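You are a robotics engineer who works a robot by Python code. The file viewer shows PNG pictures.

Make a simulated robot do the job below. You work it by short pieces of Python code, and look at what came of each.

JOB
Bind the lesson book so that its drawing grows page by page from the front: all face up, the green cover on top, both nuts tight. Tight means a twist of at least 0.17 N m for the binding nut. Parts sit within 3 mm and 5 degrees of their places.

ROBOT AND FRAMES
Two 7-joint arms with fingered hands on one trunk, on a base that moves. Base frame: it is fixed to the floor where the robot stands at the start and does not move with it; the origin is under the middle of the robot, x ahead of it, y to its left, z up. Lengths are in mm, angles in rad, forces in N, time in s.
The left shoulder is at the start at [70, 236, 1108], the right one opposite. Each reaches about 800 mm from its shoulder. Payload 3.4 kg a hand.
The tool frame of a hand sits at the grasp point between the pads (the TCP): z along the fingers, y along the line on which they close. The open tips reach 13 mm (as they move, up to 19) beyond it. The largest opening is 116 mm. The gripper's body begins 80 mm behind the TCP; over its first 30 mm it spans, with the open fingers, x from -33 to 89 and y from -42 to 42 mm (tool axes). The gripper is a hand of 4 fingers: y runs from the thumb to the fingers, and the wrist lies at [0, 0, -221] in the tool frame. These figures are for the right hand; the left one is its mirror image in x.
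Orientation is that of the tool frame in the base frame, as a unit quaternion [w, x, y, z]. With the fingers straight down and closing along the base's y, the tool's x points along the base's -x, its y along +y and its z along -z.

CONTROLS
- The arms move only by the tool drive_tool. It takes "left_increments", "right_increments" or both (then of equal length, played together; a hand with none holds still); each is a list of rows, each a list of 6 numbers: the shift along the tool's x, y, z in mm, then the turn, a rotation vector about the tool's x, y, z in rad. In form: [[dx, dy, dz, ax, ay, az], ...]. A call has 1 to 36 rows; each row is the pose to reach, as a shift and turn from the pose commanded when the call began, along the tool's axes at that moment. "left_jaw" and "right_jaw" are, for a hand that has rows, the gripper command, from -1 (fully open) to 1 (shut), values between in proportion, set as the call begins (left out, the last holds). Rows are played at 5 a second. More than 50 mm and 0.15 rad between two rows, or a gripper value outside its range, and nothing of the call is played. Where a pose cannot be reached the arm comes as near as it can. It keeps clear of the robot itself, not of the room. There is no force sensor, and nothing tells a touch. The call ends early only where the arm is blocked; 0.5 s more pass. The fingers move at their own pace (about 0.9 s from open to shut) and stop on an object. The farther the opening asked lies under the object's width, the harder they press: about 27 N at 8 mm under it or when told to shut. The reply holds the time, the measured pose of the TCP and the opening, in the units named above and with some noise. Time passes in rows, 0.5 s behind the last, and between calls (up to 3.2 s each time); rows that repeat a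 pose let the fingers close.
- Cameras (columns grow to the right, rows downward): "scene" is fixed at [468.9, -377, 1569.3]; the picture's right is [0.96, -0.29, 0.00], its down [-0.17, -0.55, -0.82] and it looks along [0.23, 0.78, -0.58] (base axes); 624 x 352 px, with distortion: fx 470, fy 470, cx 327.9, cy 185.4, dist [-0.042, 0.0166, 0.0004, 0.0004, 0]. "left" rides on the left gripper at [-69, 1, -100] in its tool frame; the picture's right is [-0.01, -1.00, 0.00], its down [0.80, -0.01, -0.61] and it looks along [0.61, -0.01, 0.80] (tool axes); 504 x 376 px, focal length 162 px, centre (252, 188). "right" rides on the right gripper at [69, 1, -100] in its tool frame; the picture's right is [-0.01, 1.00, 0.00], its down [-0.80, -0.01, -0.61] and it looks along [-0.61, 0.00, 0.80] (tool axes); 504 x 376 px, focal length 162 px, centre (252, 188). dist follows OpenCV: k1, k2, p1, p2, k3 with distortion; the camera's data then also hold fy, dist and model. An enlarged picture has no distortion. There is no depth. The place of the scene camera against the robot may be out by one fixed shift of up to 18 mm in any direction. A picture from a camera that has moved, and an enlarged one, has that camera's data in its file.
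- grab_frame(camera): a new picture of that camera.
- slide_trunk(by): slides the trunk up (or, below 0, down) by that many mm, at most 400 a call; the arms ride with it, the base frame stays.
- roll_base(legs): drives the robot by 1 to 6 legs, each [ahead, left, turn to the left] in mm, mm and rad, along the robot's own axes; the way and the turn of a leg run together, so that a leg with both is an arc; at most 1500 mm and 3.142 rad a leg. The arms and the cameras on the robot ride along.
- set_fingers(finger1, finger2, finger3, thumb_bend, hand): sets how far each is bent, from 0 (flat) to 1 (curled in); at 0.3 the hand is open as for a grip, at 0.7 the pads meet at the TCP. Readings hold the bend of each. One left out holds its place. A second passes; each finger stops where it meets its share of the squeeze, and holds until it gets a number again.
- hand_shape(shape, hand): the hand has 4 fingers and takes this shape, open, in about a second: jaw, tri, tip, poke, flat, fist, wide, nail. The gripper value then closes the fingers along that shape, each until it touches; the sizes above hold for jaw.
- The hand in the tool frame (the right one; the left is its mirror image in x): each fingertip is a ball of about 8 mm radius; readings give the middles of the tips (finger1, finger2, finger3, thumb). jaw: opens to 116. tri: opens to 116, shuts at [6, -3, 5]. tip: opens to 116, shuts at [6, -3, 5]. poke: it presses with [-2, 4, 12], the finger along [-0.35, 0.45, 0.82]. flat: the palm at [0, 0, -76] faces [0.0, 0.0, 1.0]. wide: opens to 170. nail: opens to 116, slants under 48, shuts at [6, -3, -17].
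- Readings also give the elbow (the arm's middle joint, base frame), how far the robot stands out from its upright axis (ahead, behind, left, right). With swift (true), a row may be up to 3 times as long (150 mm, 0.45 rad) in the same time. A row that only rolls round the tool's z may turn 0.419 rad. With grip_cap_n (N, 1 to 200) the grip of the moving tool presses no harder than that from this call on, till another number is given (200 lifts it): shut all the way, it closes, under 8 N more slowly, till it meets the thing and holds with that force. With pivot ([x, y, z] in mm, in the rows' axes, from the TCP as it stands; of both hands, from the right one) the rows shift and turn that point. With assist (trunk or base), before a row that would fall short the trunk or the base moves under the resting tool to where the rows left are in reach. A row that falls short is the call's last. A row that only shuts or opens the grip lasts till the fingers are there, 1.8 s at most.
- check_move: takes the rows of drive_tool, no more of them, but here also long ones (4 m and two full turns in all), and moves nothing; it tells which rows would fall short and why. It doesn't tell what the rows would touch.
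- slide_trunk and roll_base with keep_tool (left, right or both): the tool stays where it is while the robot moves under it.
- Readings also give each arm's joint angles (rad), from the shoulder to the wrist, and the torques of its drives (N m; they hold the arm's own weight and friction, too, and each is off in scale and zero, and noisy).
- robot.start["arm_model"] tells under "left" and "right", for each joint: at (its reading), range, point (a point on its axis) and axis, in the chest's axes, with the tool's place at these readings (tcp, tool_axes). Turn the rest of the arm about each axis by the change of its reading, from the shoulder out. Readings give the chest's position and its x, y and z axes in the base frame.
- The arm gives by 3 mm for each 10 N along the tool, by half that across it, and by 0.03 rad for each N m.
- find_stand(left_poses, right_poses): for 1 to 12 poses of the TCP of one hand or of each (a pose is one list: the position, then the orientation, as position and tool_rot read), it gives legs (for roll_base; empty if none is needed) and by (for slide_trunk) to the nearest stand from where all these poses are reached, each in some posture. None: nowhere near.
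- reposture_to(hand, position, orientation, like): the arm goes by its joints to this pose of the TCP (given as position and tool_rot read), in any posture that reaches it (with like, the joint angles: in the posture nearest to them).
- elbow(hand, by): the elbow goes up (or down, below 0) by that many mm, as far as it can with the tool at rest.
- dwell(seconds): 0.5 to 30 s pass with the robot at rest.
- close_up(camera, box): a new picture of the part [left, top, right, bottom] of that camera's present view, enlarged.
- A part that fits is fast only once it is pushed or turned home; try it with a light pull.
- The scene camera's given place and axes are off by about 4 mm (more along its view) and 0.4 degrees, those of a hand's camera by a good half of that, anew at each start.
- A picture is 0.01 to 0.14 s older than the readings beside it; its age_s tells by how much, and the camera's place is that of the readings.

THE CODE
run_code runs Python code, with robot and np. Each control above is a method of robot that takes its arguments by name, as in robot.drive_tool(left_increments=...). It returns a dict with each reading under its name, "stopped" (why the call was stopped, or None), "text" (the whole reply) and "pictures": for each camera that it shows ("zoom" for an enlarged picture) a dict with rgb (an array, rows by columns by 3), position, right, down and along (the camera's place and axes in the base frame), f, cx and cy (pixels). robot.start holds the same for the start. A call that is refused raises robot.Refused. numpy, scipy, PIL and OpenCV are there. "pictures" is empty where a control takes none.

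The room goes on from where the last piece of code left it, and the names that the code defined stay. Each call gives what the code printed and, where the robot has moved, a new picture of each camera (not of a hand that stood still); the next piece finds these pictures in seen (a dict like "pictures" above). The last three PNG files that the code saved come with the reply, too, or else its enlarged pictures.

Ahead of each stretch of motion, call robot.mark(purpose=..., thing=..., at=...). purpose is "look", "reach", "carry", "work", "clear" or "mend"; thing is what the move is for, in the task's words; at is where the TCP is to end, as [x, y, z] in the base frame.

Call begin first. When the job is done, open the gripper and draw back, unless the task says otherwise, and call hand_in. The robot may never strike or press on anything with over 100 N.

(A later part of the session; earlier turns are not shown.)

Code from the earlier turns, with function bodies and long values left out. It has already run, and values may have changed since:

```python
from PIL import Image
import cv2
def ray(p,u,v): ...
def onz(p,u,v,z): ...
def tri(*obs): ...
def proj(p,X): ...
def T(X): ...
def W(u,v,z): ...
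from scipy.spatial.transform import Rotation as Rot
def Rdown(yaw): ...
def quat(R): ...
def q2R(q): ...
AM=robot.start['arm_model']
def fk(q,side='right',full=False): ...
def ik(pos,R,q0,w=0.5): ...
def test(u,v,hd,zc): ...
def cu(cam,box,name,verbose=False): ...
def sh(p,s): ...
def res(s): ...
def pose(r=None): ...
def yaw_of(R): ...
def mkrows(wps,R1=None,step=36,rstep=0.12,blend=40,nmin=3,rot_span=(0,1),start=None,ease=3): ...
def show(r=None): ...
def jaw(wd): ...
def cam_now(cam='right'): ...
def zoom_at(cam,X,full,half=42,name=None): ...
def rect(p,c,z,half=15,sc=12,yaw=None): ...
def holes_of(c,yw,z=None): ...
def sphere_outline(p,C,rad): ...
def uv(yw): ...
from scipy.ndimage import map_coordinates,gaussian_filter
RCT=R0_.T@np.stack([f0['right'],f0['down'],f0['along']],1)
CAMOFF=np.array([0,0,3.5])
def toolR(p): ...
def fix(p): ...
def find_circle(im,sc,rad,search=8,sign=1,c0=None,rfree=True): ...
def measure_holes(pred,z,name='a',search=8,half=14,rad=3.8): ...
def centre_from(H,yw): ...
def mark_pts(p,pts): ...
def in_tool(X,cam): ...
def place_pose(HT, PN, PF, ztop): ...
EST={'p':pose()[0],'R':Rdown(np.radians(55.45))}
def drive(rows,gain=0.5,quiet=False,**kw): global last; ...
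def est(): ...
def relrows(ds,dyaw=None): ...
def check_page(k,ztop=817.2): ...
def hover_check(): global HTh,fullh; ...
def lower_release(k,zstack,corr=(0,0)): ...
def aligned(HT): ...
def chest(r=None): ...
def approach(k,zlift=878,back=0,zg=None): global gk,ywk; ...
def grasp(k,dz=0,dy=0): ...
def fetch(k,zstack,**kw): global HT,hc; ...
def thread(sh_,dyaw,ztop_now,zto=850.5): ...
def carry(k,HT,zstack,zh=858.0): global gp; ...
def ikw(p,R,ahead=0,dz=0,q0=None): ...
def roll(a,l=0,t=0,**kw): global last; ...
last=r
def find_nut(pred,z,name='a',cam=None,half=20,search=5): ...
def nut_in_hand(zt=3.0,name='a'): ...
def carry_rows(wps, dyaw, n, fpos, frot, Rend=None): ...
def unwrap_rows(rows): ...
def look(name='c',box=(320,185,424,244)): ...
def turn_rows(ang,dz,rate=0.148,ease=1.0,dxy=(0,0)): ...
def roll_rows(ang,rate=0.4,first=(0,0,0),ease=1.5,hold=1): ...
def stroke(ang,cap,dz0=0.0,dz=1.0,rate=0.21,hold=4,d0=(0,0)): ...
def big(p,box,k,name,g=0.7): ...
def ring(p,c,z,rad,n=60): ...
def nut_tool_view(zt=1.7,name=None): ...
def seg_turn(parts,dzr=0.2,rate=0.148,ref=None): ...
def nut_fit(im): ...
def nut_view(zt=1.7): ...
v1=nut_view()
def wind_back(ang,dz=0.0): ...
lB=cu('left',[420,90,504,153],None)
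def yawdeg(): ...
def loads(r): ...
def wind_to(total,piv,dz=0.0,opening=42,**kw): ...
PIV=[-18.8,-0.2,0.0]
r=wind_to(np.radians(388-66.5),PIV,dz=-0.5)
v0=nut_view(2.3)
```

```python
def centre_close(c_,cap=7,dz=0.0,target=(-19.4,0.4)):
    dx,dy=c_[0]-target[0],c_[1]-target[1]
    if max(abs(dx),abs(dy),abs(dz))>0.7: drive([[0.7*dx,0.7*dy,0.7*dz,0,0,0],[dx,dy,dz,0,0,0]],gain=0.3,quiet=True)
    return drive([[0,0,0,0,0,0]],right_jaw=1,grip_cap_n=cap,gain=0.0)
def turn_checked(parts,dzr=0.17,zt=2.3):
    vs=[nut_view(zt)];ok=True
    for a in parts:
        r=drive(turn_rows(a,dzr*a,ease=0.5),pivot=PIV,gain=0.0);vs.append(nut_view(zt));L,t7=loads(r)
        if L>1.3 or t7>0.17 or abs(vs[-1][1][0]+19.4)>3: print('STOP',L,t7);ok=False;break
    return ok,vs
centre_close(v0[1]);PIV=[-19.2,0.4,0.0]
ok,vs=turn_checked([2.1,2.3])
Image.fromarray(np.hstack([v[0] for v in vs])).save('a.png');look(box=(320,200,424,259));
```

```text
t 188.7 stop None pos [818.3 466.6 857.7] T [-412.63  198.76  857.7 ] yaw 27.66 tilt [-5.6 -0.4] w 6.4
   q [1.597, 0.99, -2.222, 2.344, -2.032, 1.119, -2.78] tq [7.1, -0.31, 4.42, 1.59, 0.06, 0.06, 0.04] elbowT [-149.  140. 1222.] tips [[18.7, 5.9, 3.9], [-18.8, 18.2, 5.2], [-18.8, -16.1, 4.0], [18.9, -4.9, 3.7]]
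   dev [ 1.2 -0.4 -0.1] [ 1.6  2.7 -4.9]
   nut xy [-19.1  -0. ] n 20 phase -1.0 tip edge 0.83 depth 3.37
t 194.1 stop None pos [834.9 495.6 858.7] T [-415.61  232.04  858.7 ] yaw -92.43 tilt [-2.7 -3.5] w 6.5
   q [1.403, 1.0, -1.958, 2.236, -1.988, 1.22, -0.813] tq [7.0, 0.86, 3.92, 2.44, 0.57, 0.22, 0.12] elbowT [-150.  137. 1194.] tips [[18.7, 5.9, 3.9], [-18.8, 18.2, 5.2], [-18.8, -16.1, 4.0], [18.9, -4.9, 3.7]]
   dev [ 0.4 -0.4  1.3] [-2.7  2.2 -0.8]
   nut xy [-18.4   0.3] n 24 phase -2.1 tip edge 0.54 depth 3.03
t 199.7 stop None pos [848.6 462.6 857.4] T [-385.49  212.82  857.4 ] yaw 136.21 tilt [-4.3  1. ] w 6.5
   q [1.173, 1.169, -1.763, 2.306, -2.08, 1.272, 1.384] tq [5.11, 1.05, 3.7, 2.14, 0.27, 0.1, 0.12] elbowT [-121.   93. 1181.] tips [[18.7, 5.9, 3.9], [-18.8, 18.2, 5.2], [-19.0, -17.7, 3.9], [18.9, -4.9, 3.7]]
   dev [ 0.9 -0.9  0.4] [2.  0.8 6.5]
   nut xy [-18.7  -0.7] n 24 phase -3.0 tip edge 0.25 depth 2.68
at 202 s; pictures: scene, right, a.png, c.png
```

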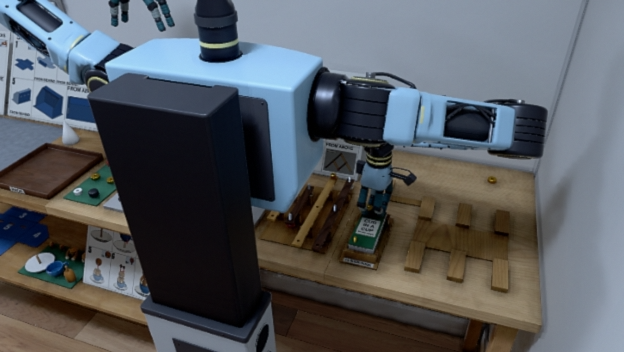

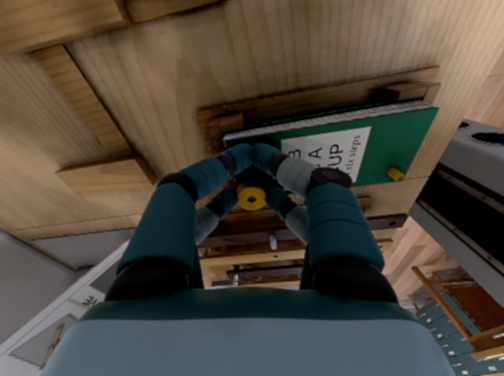

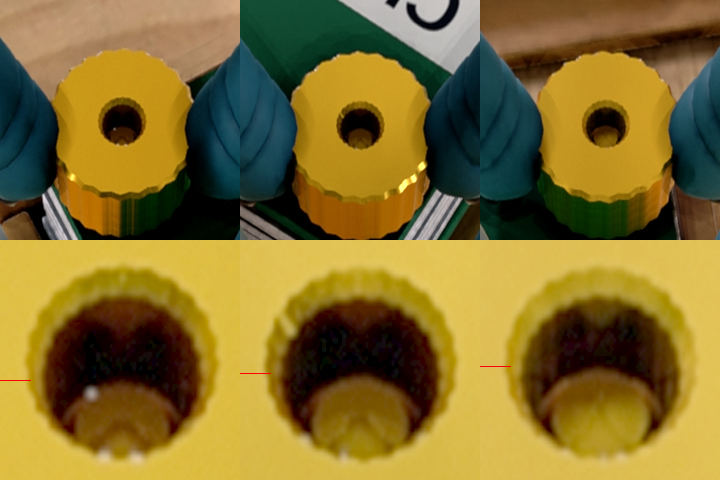

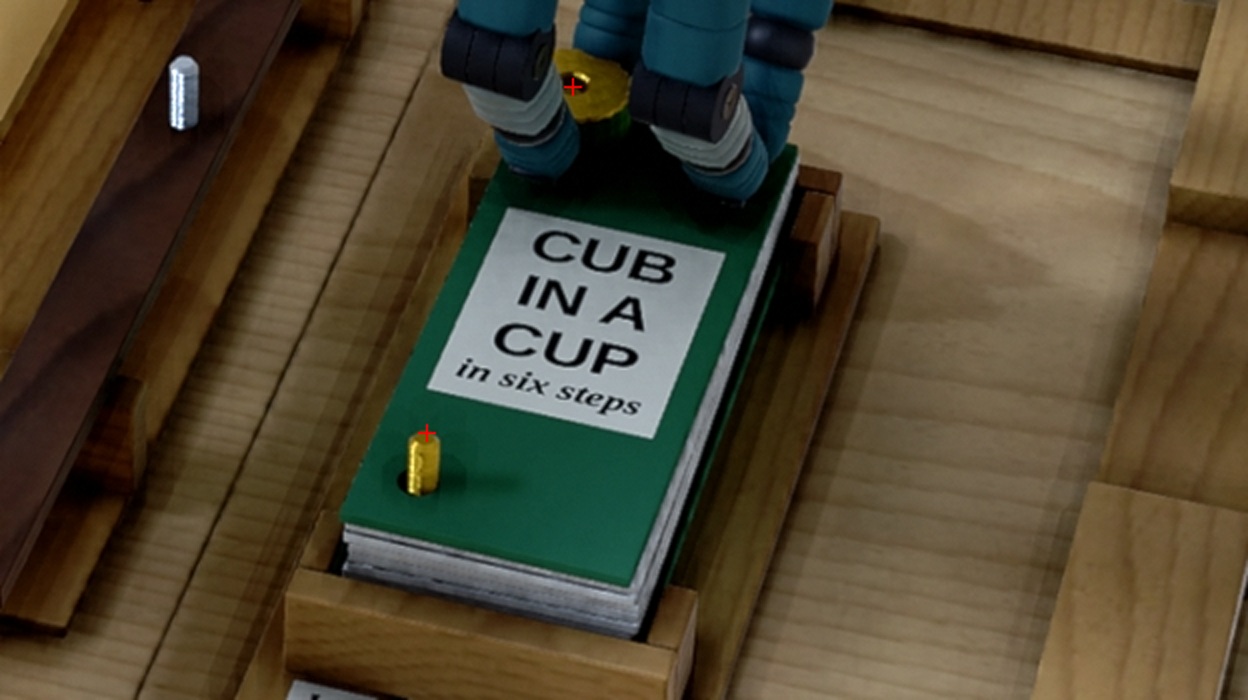

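```python
def cycle(total=4.4,parts=(2.1,2.3),zt=2.6,ztcp=857.3,cap=7):
    global v0
    r=wind_to(total,PIV,dz=float(np.clip(last['right_position'][2]-ztcp,-1.5,1.5)))
    v0=nut_view(zt);print('   z',r['right_position'][2])
    centre_close(v0[1],cap=cap)
    return turn_checked(list(parts),zt=zt)
ok,vs=cycle()
Image.fromarray(np.hstack([v0[0]]+[v[0] for v in vs])).save('a.png');look(box=(320,200,424,259));
```

```text
t 208.3 stop None pos [817.4 468.4 856.9] T [-414.4   199.72  856.9 ] yaw 28.02 tilt [-5.6 -0.4] w 41.4
   q [1.578, 0.988, -2.21, 2.339, -2.042, 1.122, -2.784] tq [7.15, -0.52, 3.84, 1.47, 0.13, 0.05, -0.03] elbowT [-149.  139. 1220.] tips [[19.3, 29.4, 4.7], [-19.4, 28.5, 4.7], [-18.6, -29.4, 5.2], [18.9, -29.3, 5.4]]
   dev [-0.6  0.5 -0. ] [1.6 2.7 1.4]
   nut xy [-19.3  -0.6] n 24 phase -6.0 tip edge 0.17 depth 2.58
   z 856.9
t 211.1 stop None pos [816.4 466.7 856.6] T [-414.25  197.76  856.6 ] yaw 27.77 tilt [-2.8 -0.2] w 6.1
   q [1.58, 0.991, -2.211, 2.342, -2.042, 1.124, -2.782] tq [6.99, -0.14, 4.48, 1.59, -0.06, 0.0, 0.07] elbowT [-150.  140. 1221.] tips [[19.2, 6.4, 4.4], [-19.3, 20.3, 4.7], [-19.3, -16.2, 5.2], [18.9, -4.7, 3.1]]
   dev [-0.8 -0.9 -0.1] [-0.1 -0.1 -3. ]
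   nut xy [-19.6   0.9] n 24 phase -5.5 tip edge 0.29 depth 2.73
t 214.5 stop None pos [834.4 496.2 857.7] T [-416.36  232.25  857.7 ] yaw -92.59 tilt [-4.3 -1.2] w 6.1
   q [1.379, 1.009, -1.941, 2.234, -1.998, 1.223, -0.819] tq [5.73, 0.93, 3.52, 1.18, 0.34, 0.67, 0.13] elbowT [-146.  133. 1193.] tips [[19.2, 6.4, 4.4], [-19.0, 19.0, 5.4], [-18.7, -16.2, 4.3], [18.9, -4.7, 3.1]]
   dev [-0.6  0.4  1.4] [-0.1  1.7 -3.7]
   nut xy [-18.6   1.2] n 24 phase 1.6 tip edge -0.08 depth 2.28
t 220.0 stop None pos [847.7 464.5 856.4] T [-387.32  213.86  856.4 ] yaw 135.7 tilt [-2.8  3.5] w 6.1
   q [1.189, 1.169, -1.78, 2.309, -2.08, 1.269, 1.395] tq [4.91, 2.07, 3.86, 2.99, 0.6, 0.26, 0.08] elbowT [-125.   91. 1183.] tips [[19.2, 6.4, 4.4], [-18.6, 18.8, 3.9], [-18.5, -19.1, 5.4], [18.9, -4.7, 3.1]]
   dev [-1.3  0.7  0.6] [ 2.9 -2.2 -2.5]
   nut xy [-18.7  -0.5] n 24 phase -2.3 tip edge -0.42 depth 1.88
at 223 s; pictures: scene, a.png, c.png
```

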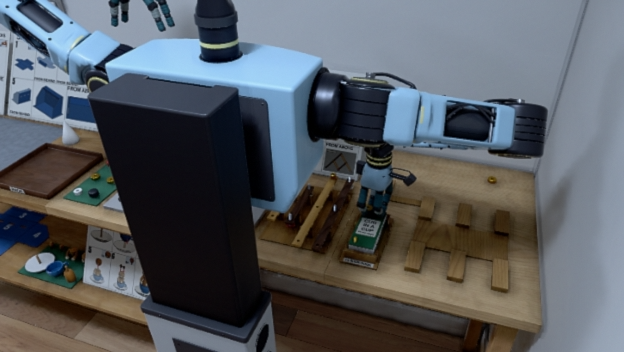

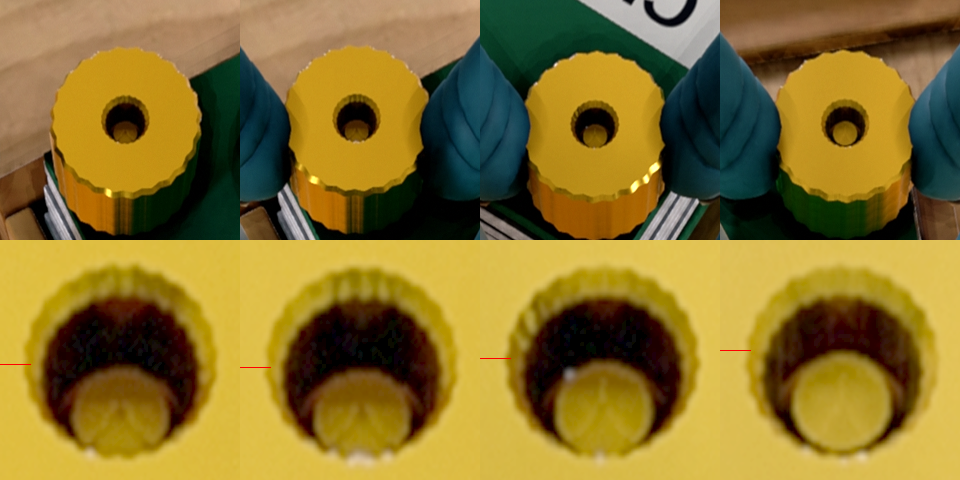

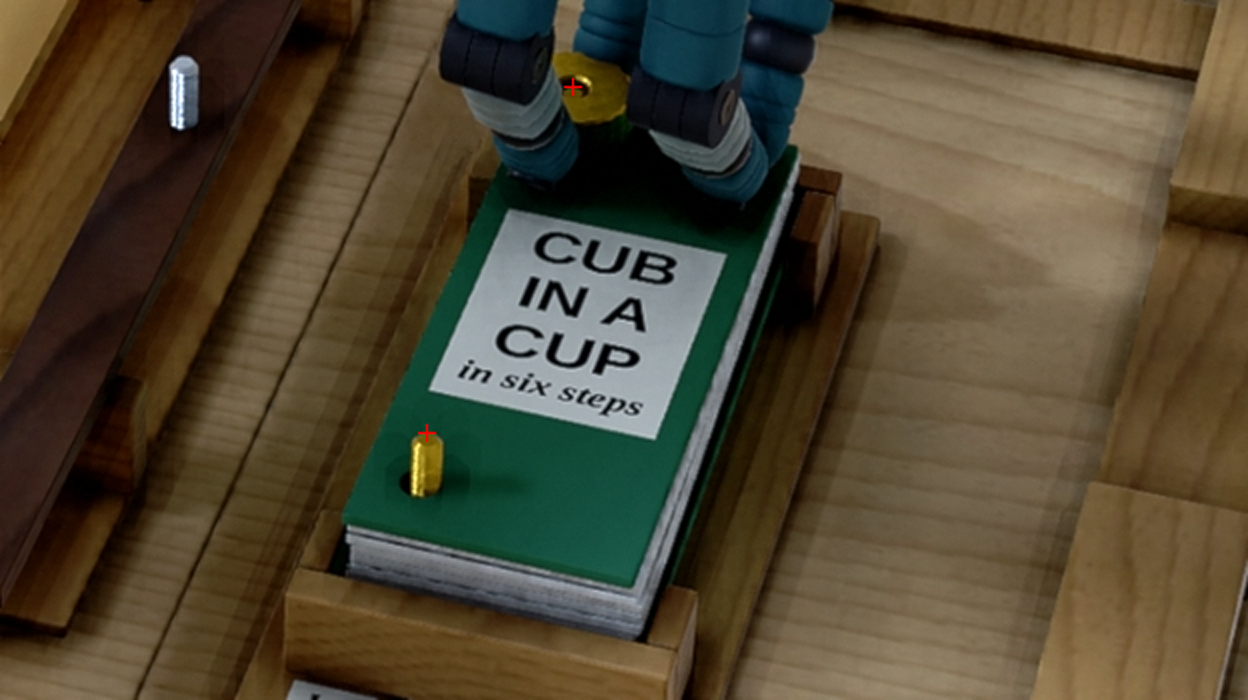

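```python
ok,vs=cycle(zt=3.0,ztcp=856.4)
Image.fromarray(np.hstack([v0[0]]+[v[0] for v in vs])).save('a.png');look(box=(320,200,424,259));
```

```text
t 228.7 stop None pos [816.7 467.4 857.7] T [-414.4  198.5  857.7] yaw 27.88 tilt [-8.5 -0.6] w 42.0
   q [1.583, 0.997, -2.215, 2.347, -2.042, 1.122, -2.786] tq [6.81, -0.58, 4.19, 1.42, 0.13, 0.06, 0.07] elbowT [-152.  139. 1219.] tips [[18.9, 29.1, 4.2], [-19.6, 29.6, 3.7], [-18.9, -28.8, 5.2], [18.7, -29.2, 5.1]]
   dev [-0.9 -0.1  1.8] [ 2.8  4.8 -1.1]
   nut xy [-20.    1.3] n 24 phase -4.7 tip edge -0.38 depth 1.93
   z 857.7
t 231.7 stop None pos [817.7 467.5 856.3] T [-413.64  199.16  856.3 ] yaw 27.77 tilt [-7.  -1.9] w 6.0
   q [1.581, 0.991, -2.213, 2.34, -2.039, 1.121, -2.782] tq [7.37, -0.57, 4.19, 1.62, -0.06, -0.01, 0.02] elbowT [-145.  143. 1220.] tips [[19.0, 6.4, 4.4], [-19.1, 19.4, 3.8], [-19.4, -16.4, 4.3], [19.8, -5.0, 3.8]]
   dev [ 0.4 -0.2 -0.2] [ 0.4  3.  -2.4]
   nut xy [-20.3   0.3] n 24 phase -4.8 tip edge -0.38 depth 1.93
t 235.4 stop None pos [833.7 498.7 856.6] T [-418.37  233.9   856.6 ] yaw -92.43 tilt [-4.3 -1.2] w 5.9
   q [1.382, 1.0, -1.943, 2.227, -1.995, 1.222, -0.819] tq [6.06, 1.39, 3.51, 2.24, 0.55, 0.47, 0.15] elbowT [-151.  137. 1192.] tips [[19.0, 6.4, 4.4], [-19.1, 19.4, 3.8], [-19.4, -16.4, 4.3], [19.8, -5.0, 3.8]]
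   dev [-2.1  1.3  0.5] [-0.5  0.5 -0.3]
   nut xy [-20.3   0.7] n 24 phase -2.0 tip edge -0.54 depth 1.74
t 239.3 stop None pos [849.9 463.5 854.7] T [-384.94  214.3   854.7 ] yaw 136.1 tilt [-4.3  1.1] w 5.5
   q [1.155, 1.171, -1.745, 2.306, -2.084, 1.279, 1.381] tq [5.07, 1.73, 4.32, 2.45, 0.36, -0.29, 0.12] elbowT [-123.   91. 1179.] tips [[19.3, 5.4, 3.3], [-18.8, 16.8, 3.7], [-18.9, -15.8, 4.6], [19.4, -3.9, 3.7]]
   dev [ 1.7  0.4 -0.9] [ 1.3 -0.8  5.2]
   nut xy [-22.1  -0.5] n 24 phase -7.2 tip edge -0.50 depth 1.79
at 239 s; pictures: scene, a.png, c.png
```

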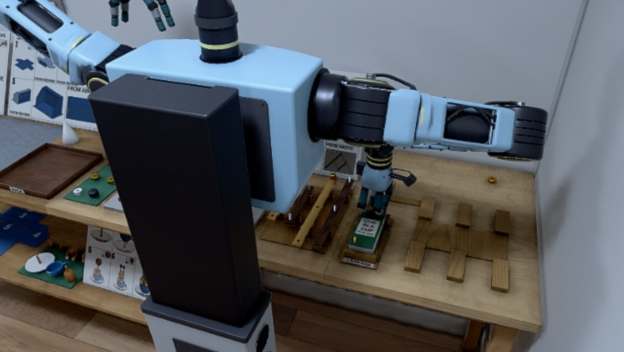

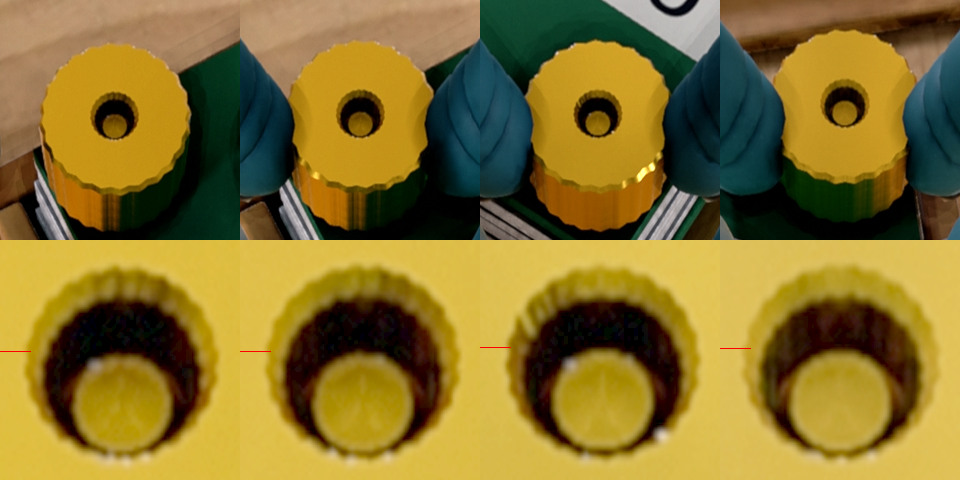

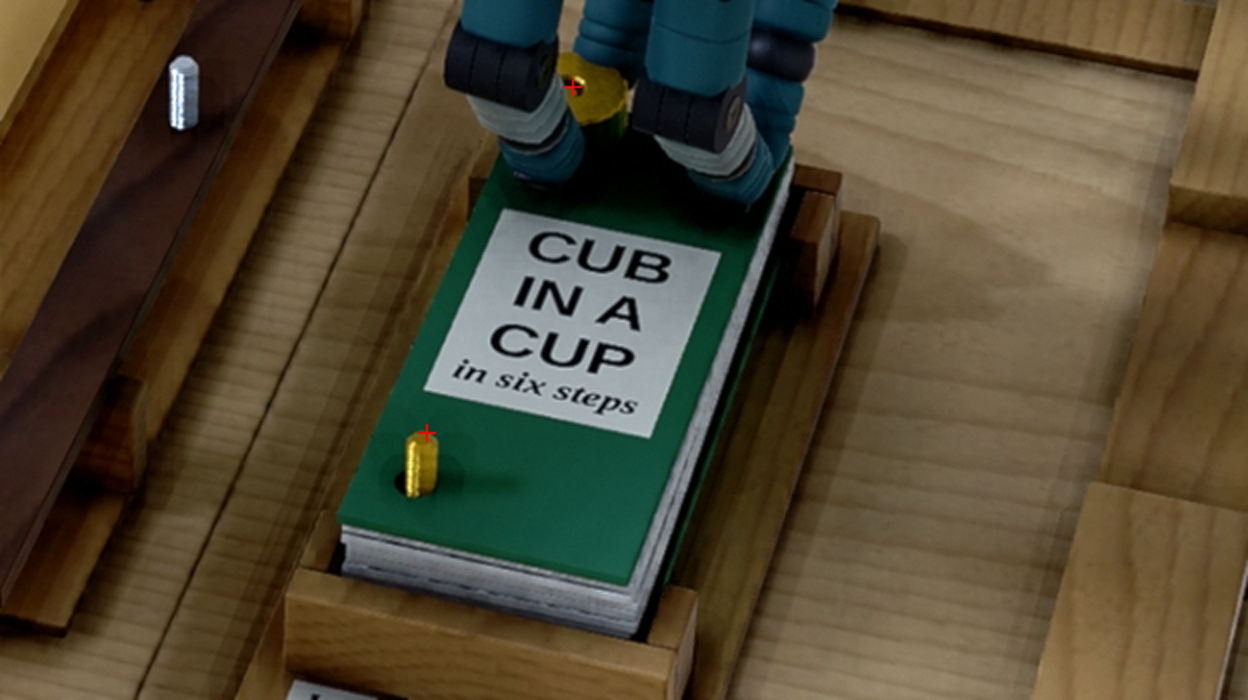

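```python
r=wind_to(np.radians(245-136),[-20.0,0.0,0.0],dz=-0.5,opening=46)
v0=nut_view(2.0)
Image.fromarray(v0[0]).save('a.png');look(box=(320,200,424,259));
```

```text
t 242.1 stop None pos [843.  496.8 855.7] T [-409.65  237.66  855.7 ] yaw -114.75 tilt [-2.3 -5.5] w 45.7
   q [1.351, 1.025, -1.908, 2.213, -1.991, 1.23, -0.468] tq [7.13, 1.18, 4.57, 2.23, 0.06, -0.12, 0.06] elbowT [-147.  131. 1188.] tips [[19.7, 30.9, 3.6], [-18.5, 30.5, 4.1], [-18.4, -31.2, 4.5], [19.4, -30.3, 4.6]]
   dev [ 0.1  0.8 -0.5] [-5.2  1.3  7.8]
   nut xy [-19.   -0.9] n 24 phase -3.3 tip edge -0.67 depth 1.59
at 242 s; pictures: scene, right, a.png, c.png
```

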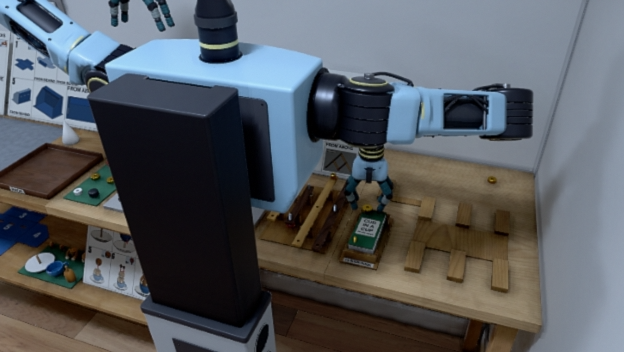

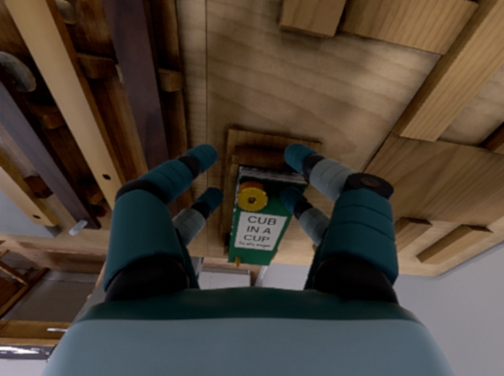

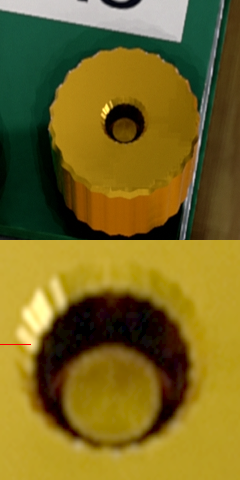

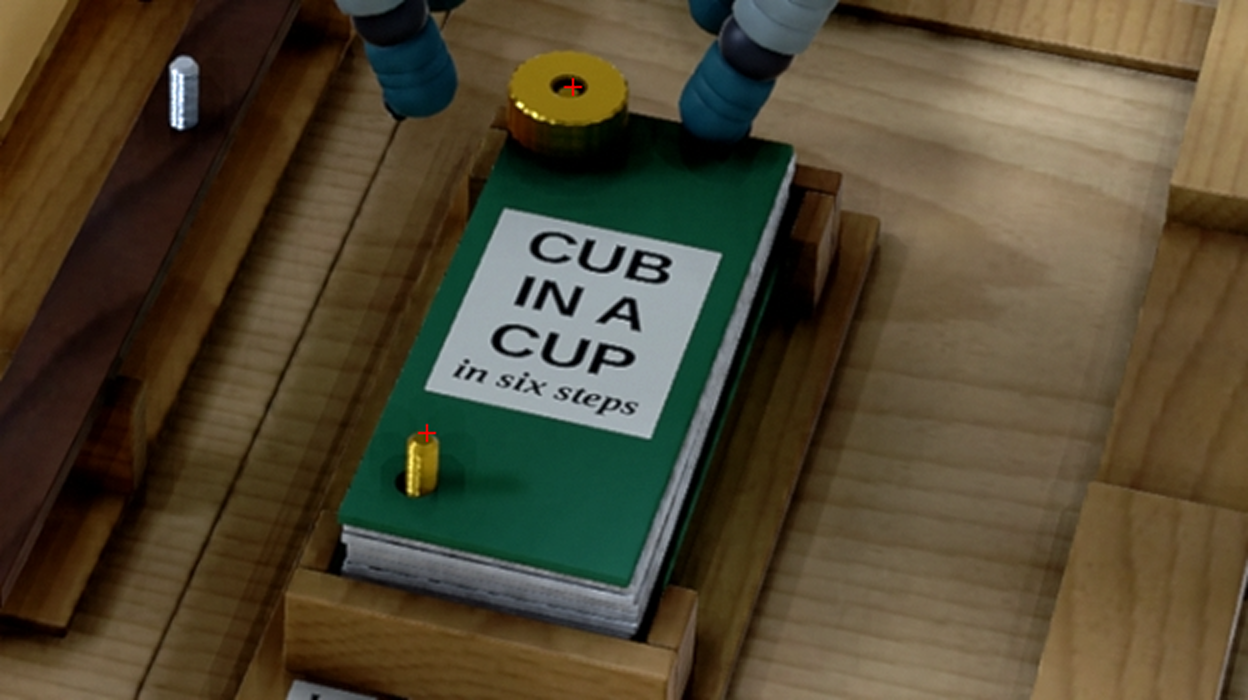

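```python
r=centre_close(v0[1],cap=22,dz=0.3)
va=nut_view(2.0)
r=drive(turn_rows(0.39,0.1,rate=0.11,ease=0.5),pivot=PIV,gain=0.0)
vb=nut_view(2.0)
Image.fromarray(np.hstack([va[0],vb[0]])).save('a.png');look(box=(320,200,424,259));
```

```text
t 247.9 stop None pos [841.3 495.3 854.7] T [-410.19  235.46  854.7 ] yaw -114.75 tilt [-6.8 -5.9] w 6.2
   q [1.347, 1.021, -1.908, 2.213, -1.995, 1.23, -0.463] tq [7.46, 0.13, 5.05, 2.45, 0.18, -0.42, 0.13] elbowT [-145.  131. 1190.] tips [[19.2, 5.8, 2.7], [-19.3, 17.0, 4.2], [-19.8, -14.1, 2.5], [19.2, -0.9, 1.6]]
   dev [ 1.  -1.8 -0.8] [-1.6  4.4  6.1]
   nut xy [-19.3  -0.1] n 24 phase -3.3 tip edge -0.58 depth 1.69
t 251.0 stop None pos [850.6 493.1 856. ] T [-401.3   238.98  856.  ] yaw -137.08 tilt [-6.7  4.4] w 6.1
   q [1.304, 1.056, -1.861, 2.22, -2.014, 1.243, -0.101] tq [5.7, 0.55, 3.9, 3.17, 0.92, -0.11, 0.17] elbowT [-142.  123. 1184.] tips [[19.2, 5.8, 2.7], [-19.5, 15.5, 4.5], [-18.4, -12.3, 2.8], [19.0, -0.8, 1.0]]
   dev [2.4 1.7 0.6] [ 6.8 -1.6  6.3]
   nut xy [-21.5   0.6] n 24 phase -3.3 tip edge -0.96 depth 1.24
at 253 s; pictures: scene, right, a.png, c.png
```

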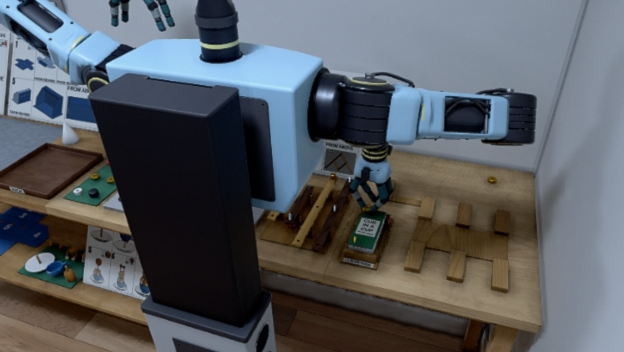

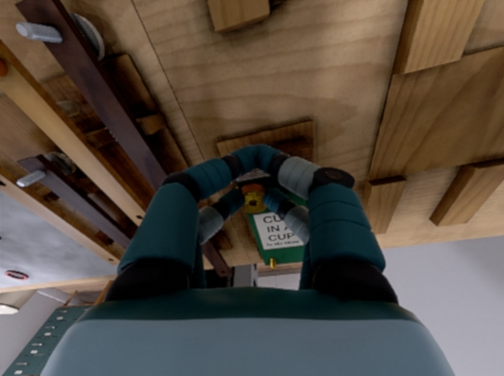

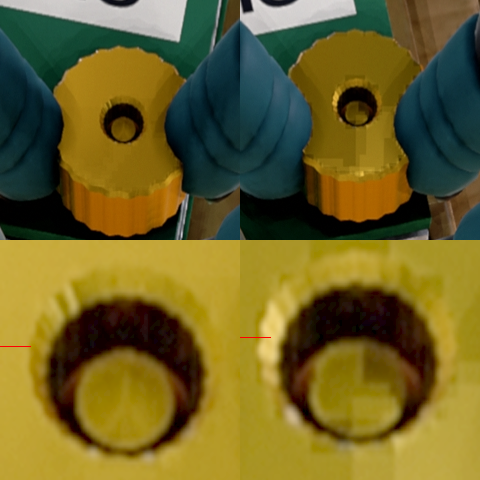

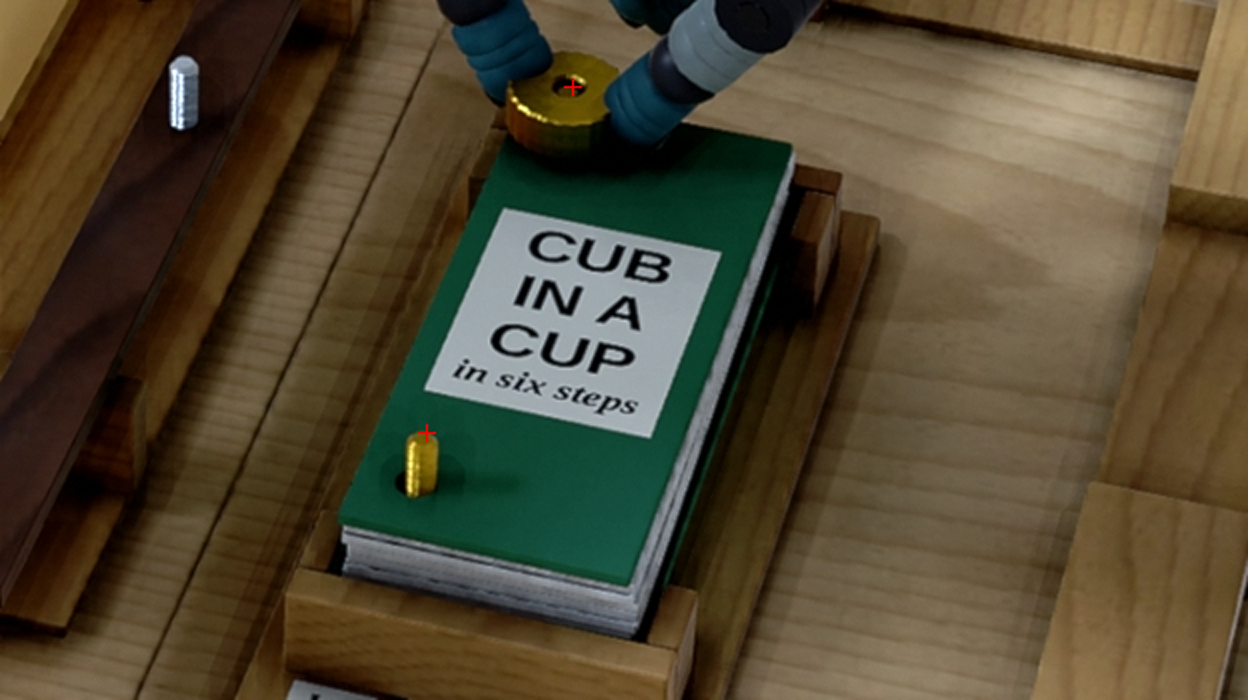

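```python
def axes_fk(q):
    m=AM['right'];Rm=np.eye(3);t=np.zeros(3);out=[]
    for i in range(7):
        p=np.array(m['point'][i]);a=np.array(m['axis'][i]);a=a/np.linalg.norm(a)
        out.append((Rm@p+t,Rm@a))
        Ri=Rot.from_rotvec(a*(q[i]-m['at'][i])).as_matrix();t=t+Rm@(p-Ri@p);Rm=Rm@Ri
    return out,Rm@np.array(m['tcp'])+t,Rm@np.array(m['tool_axes']).T
BASE=np.array([0.03,-0.02,0.045])
def twist(q,tq,nut=(-19.5,0.3,5)):
    ax,p,R=axes_fk(np.array(q));c=p+R@np.array(nut);A=[]
    for pt,a in ax[4:]:
        r_=(c-pt)/1000;A.append([a@np.cross(r_,R[:,0]),a@np.cross(r_,R[:,1]),a@R[:,2]])
    return np.linalg.solve(np.array(A),np.array(tq[4:])-BASE)   # force x,y (N) and clockwise twist (N m) put on the nut
for q,tq in [([1.117,1.152,-1.728,2.358,-2.126,1.314,2.468],[0,0,0,0,.43,.01,.07]),([1.386,.998,-1.951,2.206,-1.986,1.215,-.628],[0,0,0,0,-.52,-.07,.05]),([1.216,1.136,-1.794,2.255,-2.046,1.257,.883],[0,0,0,0,0,-.04,.12]),
 ([1.403,1,-1.958,2.236,-1.988,1.22,-.813],[0,0,0,0,.57,.22,.12]),([1.173,1.169,-1.763,2.306,-2.08,1.272,1.384],[0,0,0,0,.27,.1,.12]),([1.379,1.009,-1.941,2.234,-1.998,1.223,-.819],[0,0,0,0,.34,.67,.13]),([1.189,1.169,-1.78,2.309,-2.08,1.269,1.395],[0,0,0,0,.6,.26,.08]),
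 ([1.382,1,-1.943,2.227,-1.995,1.222,-.819],[0,0,0,0,.55,.47,.15]),([1.155,1.171,-1.745,2.306,-2.084,1.279,1.381],[0,0,0,0,.36,-.29,.12]),([1.347,1.021,-1.908,2.213,-1.995,1.23,-.463],[0,0,0,0,.18,-.42,.13]),(last['right_joint angles'],last['right_joint torques'])]:
    print(np.round(twist(q,tq),3).tolist())
```

```text
[1.488, 1.018, 0.045]
[2.234, 1.349, 0.032]
[0.088, -0.247, 0.07]
[-2.432, -1.029, 0.054]
[0.334, 1.088, 0.096]
[-3.127, 1.116, 0.106]
[0.764, 2.765, 0.089]
[-3.134, -0.185, 0.1]
[-1.439, 1.172, 0.097]
[0.279, -1.834, 0.049]
[-3.904, -0.795, 0.108]
at 253 s; pictures: none, as the robot has not moved
```

```python
BASE=np.array([0.03,-0.02,0.03])
def phase_far(im,c_):
    x=239.5-(c_[1]-0.3)*12;y=239.5+(c_[0]+19.2)*12
    lab=cv2.cvtColor(im,cv2.COLOR_RGB2LAB).astype(float)
    t=np.radians(np.arange(45,135,0.5));rr=np.arange(10.3,14,0.03)*12
    pol=np.stack([map_coordinates(gaussian_filter(lab[...,k],1.0),[y-np.outer(np.sin(t),rr),x+np.outer(np.cos(t),rr)],order=1) for k in range(3)],-1)
    g=np.abs(np.gradient(pol[...,2],axis=1))**3
    e=(g*rr/12).sum(1)/g.sum(1);e=e-np.polyval(np.polyfit(t,e,2),t);e=np.clip(e,-.4,.4)
    a=(e*np.exp(-1j*24*t)).mean();return round(np.degrees(np.angle(a))/24,1),round(abs(a),3)
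def nut_view2(zt=2.0):
    c=fix(cam_now());R=toolR(c);tcp=c['position']-R@(np.array([69.2,0.6,-100.2])+CAMOFF)
    z=fix(zoom_at('right',tcp+R@np.array([-19.2,0.3,zt]),c))
    zt_=dict(z);F=np.diag([-1,1,-1.]);zt_['position']=F@(np.array([69.2,0.6,-100.2])+CAMOFF)
    for k_,i in(('right',0),('down',1),('along',2)): zt_[k_]=F@RCT[:,i]
    im,back=rect(zt_,np.array([19.2,0.3,0]),-zt,half=20,yaw=0.0)
    im=np.ascontiguousarray(np.clip(im*(200/max(60,np.percentile(im,97))),0,255).astype(np.uint8))
    c_=nut_fit(im)[0];ph=phase_far(im,c_);print('   nut xy',c_.round(1),'phase',ph)
    return im,c_,ph[0]
def tw(r=None):
    r=r or last;w=twist(r['right_joint angles'],r['right_joint torques']);print('   Fx %.1f Fy %.1f twist %.3f'%tuple(w),'z',r['right_position'][2],'q7',r['right_joint angles'][6],'tips',r['right_fingertips'][1:3]);return w
ims=[nut_view2()[0]]
for i in range(2):
    r=drive([[0,0,0.3,0,0,0.1]],pivot=PIV,gain=0.0,quiet=True);tw();ims.append(nut_view2()[0])
Image.fromarray(np.hstack(ims)).save('a.png');look(box=(320,200,424,259));
```

```text
nut xy [-21.5   0.5] phase (np.float64(-3.1), np.float64(0.066))
   Fx -4.4 Fy -1.0 twist 0.150 z 855.6 q7 -0.009 tips [[-19.7, 16.6, 2.8], [-18.4, -12.3, 2.8]]
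   nut xy [-22.3   1.5] phase (np.float64(-3.3), np.float64(0.072))
   Fx -6.7 Fy -0.4 twist 0.181 z 854.9 q7 0.086 tips [[-18.7, 16.2, 3.7], [-18.4, -12.3, 2.8]]
   nut xy [-22.5   0.8] phase (np.float64(5.6), np.float64(0.063))
at 263 s; pictures: scene, right, a.png, c.png
```

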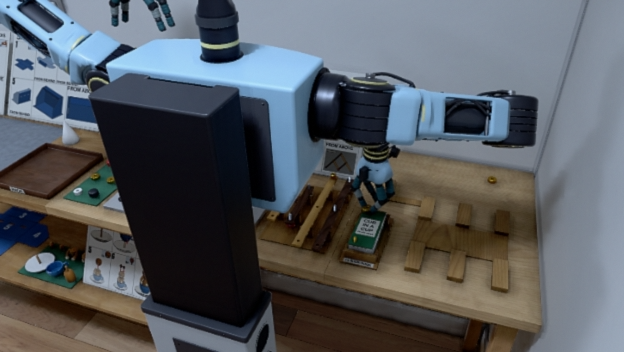

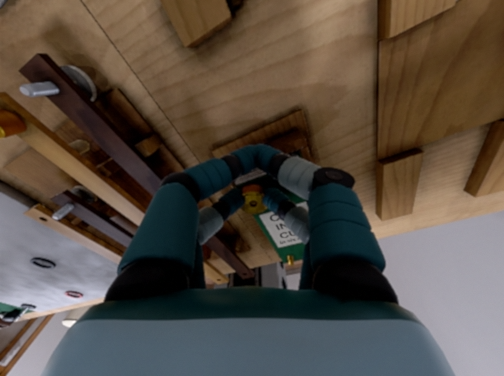

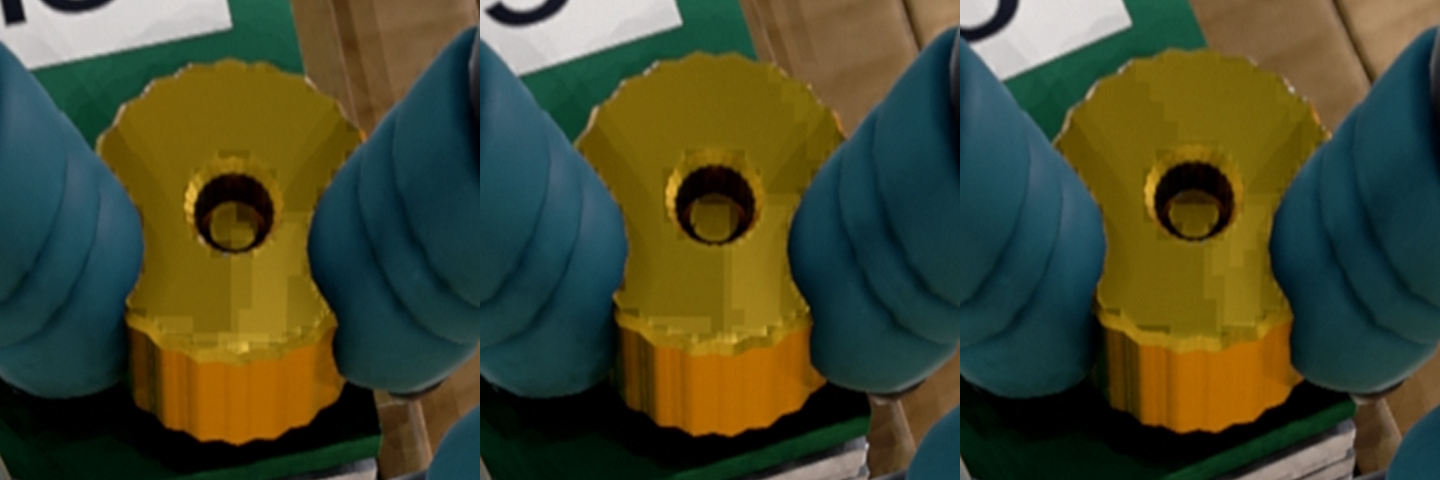

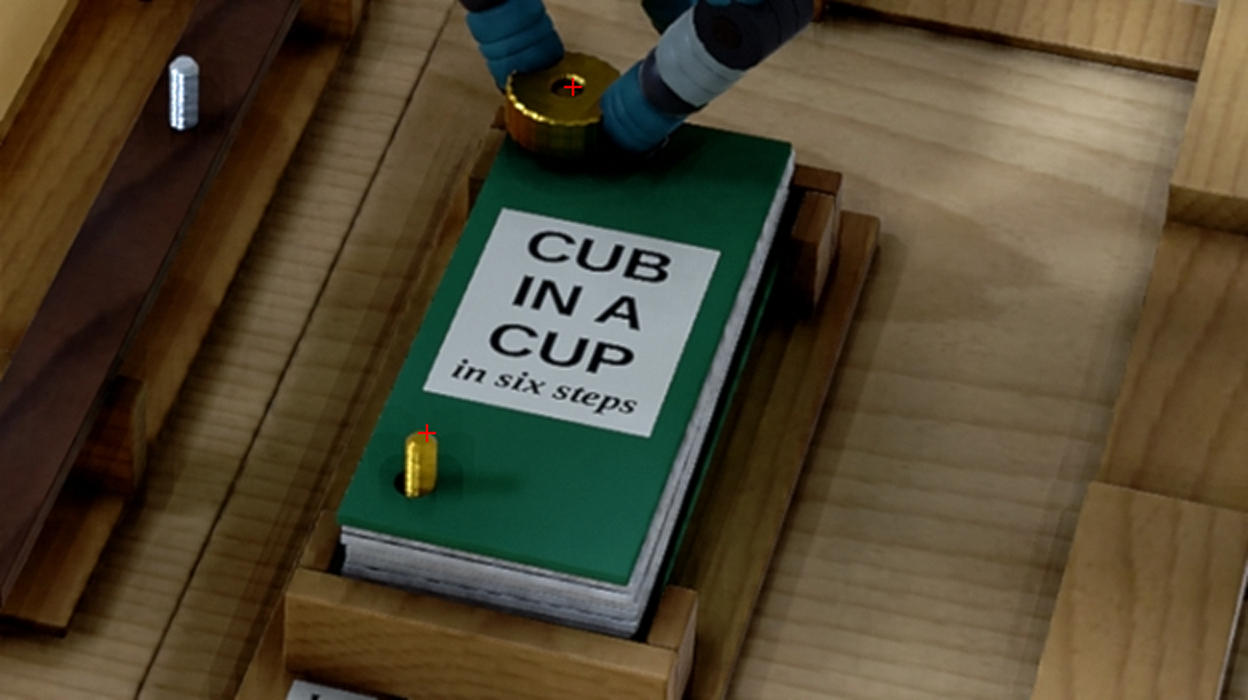

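```python
ims=[]
r=drive([[-0.8,0.2,0.2,0,0,0.1],[-1.3,0.3,0.3,0,0,0.2]],pivot=PIV,gain=0.0,quiet=True,grip_cap_n=200,right_jaw=1);tw();ims.append(nut_view2()[0])
if abs(last['right_joint torques'][4])<2.5:
    r=drive([[0,0,0,0,0,0.1],[0,0,0,0,0,0.2]],pivot=PIV,gain=0.0,quiet=True);tw();ims.append(nut_view2()[0])
show()
Image.fromarray(np.hstack(ims)).save('a.png');look(box=(320,200,424,259));
```

```text
Fx -13.5 Fy 1.0 twist 0.076 z 855.0 q7 0.286 tips [[-18.8, 11.1, 1.3], [-18.4, -11.2, 3.3]]
   nut xy [-25.5  -0.7] phase (np.float64(-7.2), np.float64(0.017))
t 265.9 stop None pos [857.9 489.1 855. ] T [-393.03  239.87  855.  ] yaw -160.77 tilt [-1.4  4.3] w 5.8
   q [1.286, 1.089, -1.845, 2.231, -2.025, 1.246, 0.286] tq [2.26, -1.97, 0.68, 6.48, 2.89, -0.66, 0.09] elbowT [-134.  113. 1187.] tips [[18.9, 6.6, 3.1], [-18.8, 11.1, 1.3], [-18.4, -11.2, 3.3], [19.3, 3.2, -0.8]]
at 266 s; pictures: scene, right, a.png, c.png
```

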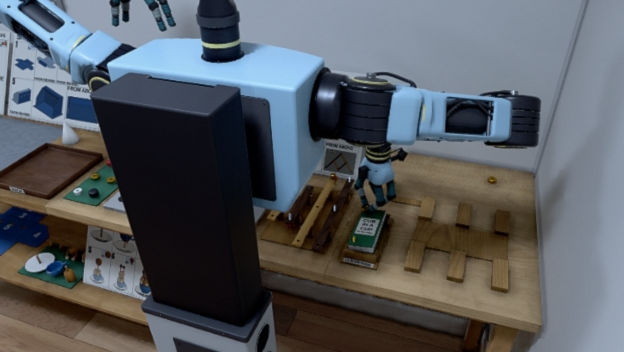

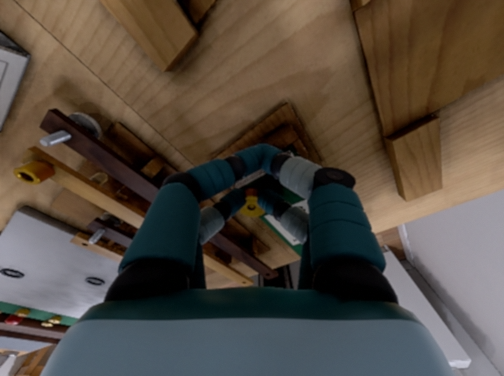

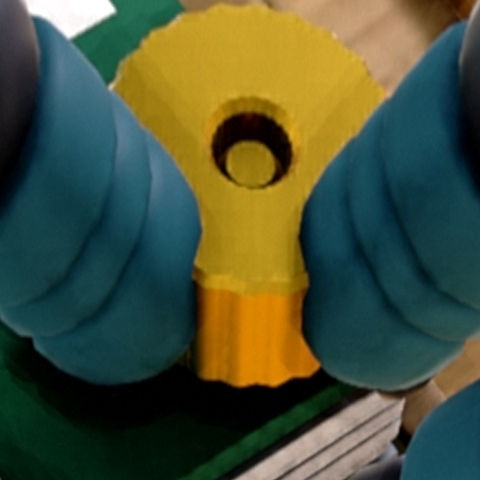

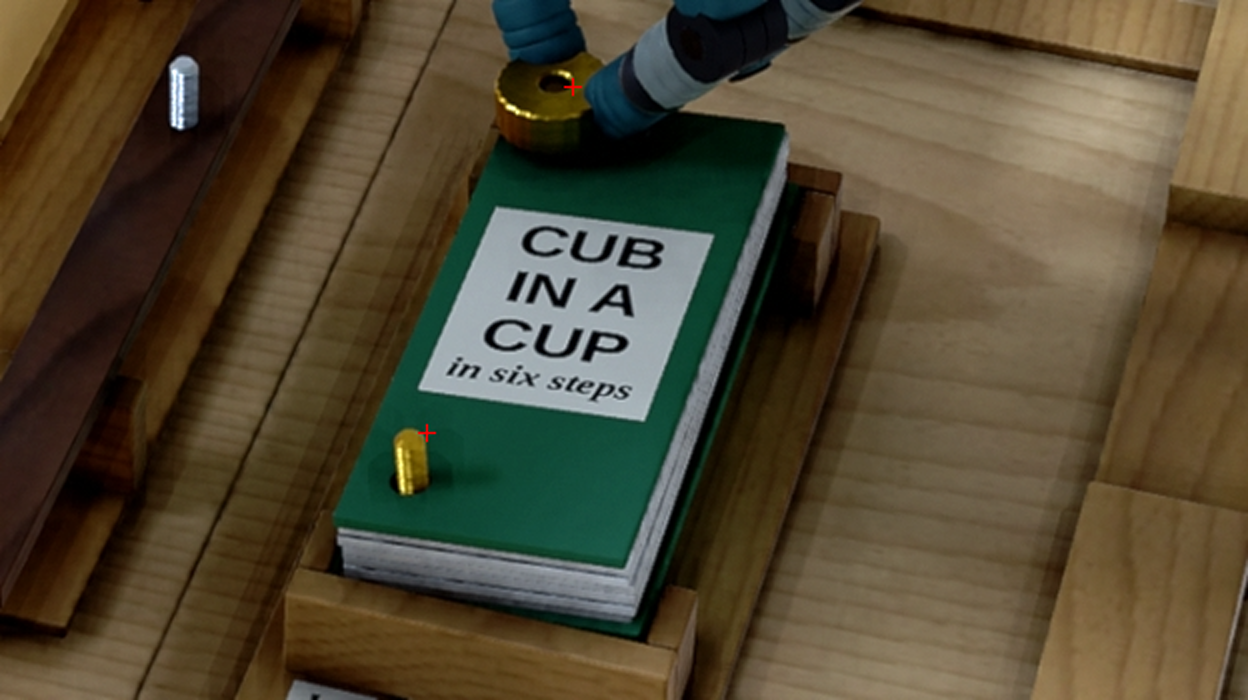

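```python
robot.mark(purpose='mend',thing='left binding nut on the far post',at=[float(x) for x in EST['p']+[0,0,1]])
r=drive([[0,0,-0.6,0,0,0],[0,0,-1.0,0,0,0]],right_jaw=jaw(42),gain=0.3);tw()
v0=nut_view(2.0);Image.fromarray(v0[0]).save('a.png');look(box=(320,200,424,259))
lB=cu('left',[420,90,504,153],None);big(lB,(0,20,380,376),2.5,'b',0.8);
```

```text
t 267.2 stop None pos [850.3 485.9 855.4] T [-397.43  232.9   855.4 ] yaw -160.42 tilt [-0.  -2.8] w 42.4
   q [1.283, 1.084, -1.848, 2.234, -2.021, 1.251, 0.29] tq [6.87, 1.1, 4.18, 1.48, -0.1, -0.01, -0.03] elbowT [-135.  116. 1187.] tips [[18.8, 27.4, 4.1], [-19.2, 29.9, 4.4], [-18.4, -30.1, 5.3], [19.2, -28.4, 4.2]]
   dev [-0.5 -0.1 -0.1] [-3.  -2.9 -1. ]
   Fx 0.5 Fy -0.1 twist -0.062 z 855.4 q7 0.29 tips [[-19.2, 29.9, 4.4], [-18.4, -30.1, 5.3]]
   nut xy [-16.   1.] n 25 phase -2.5 tip edge -1.54 depth 0.55
at 267 s; pictures: scene, right, a.png, c.png, b.png
```

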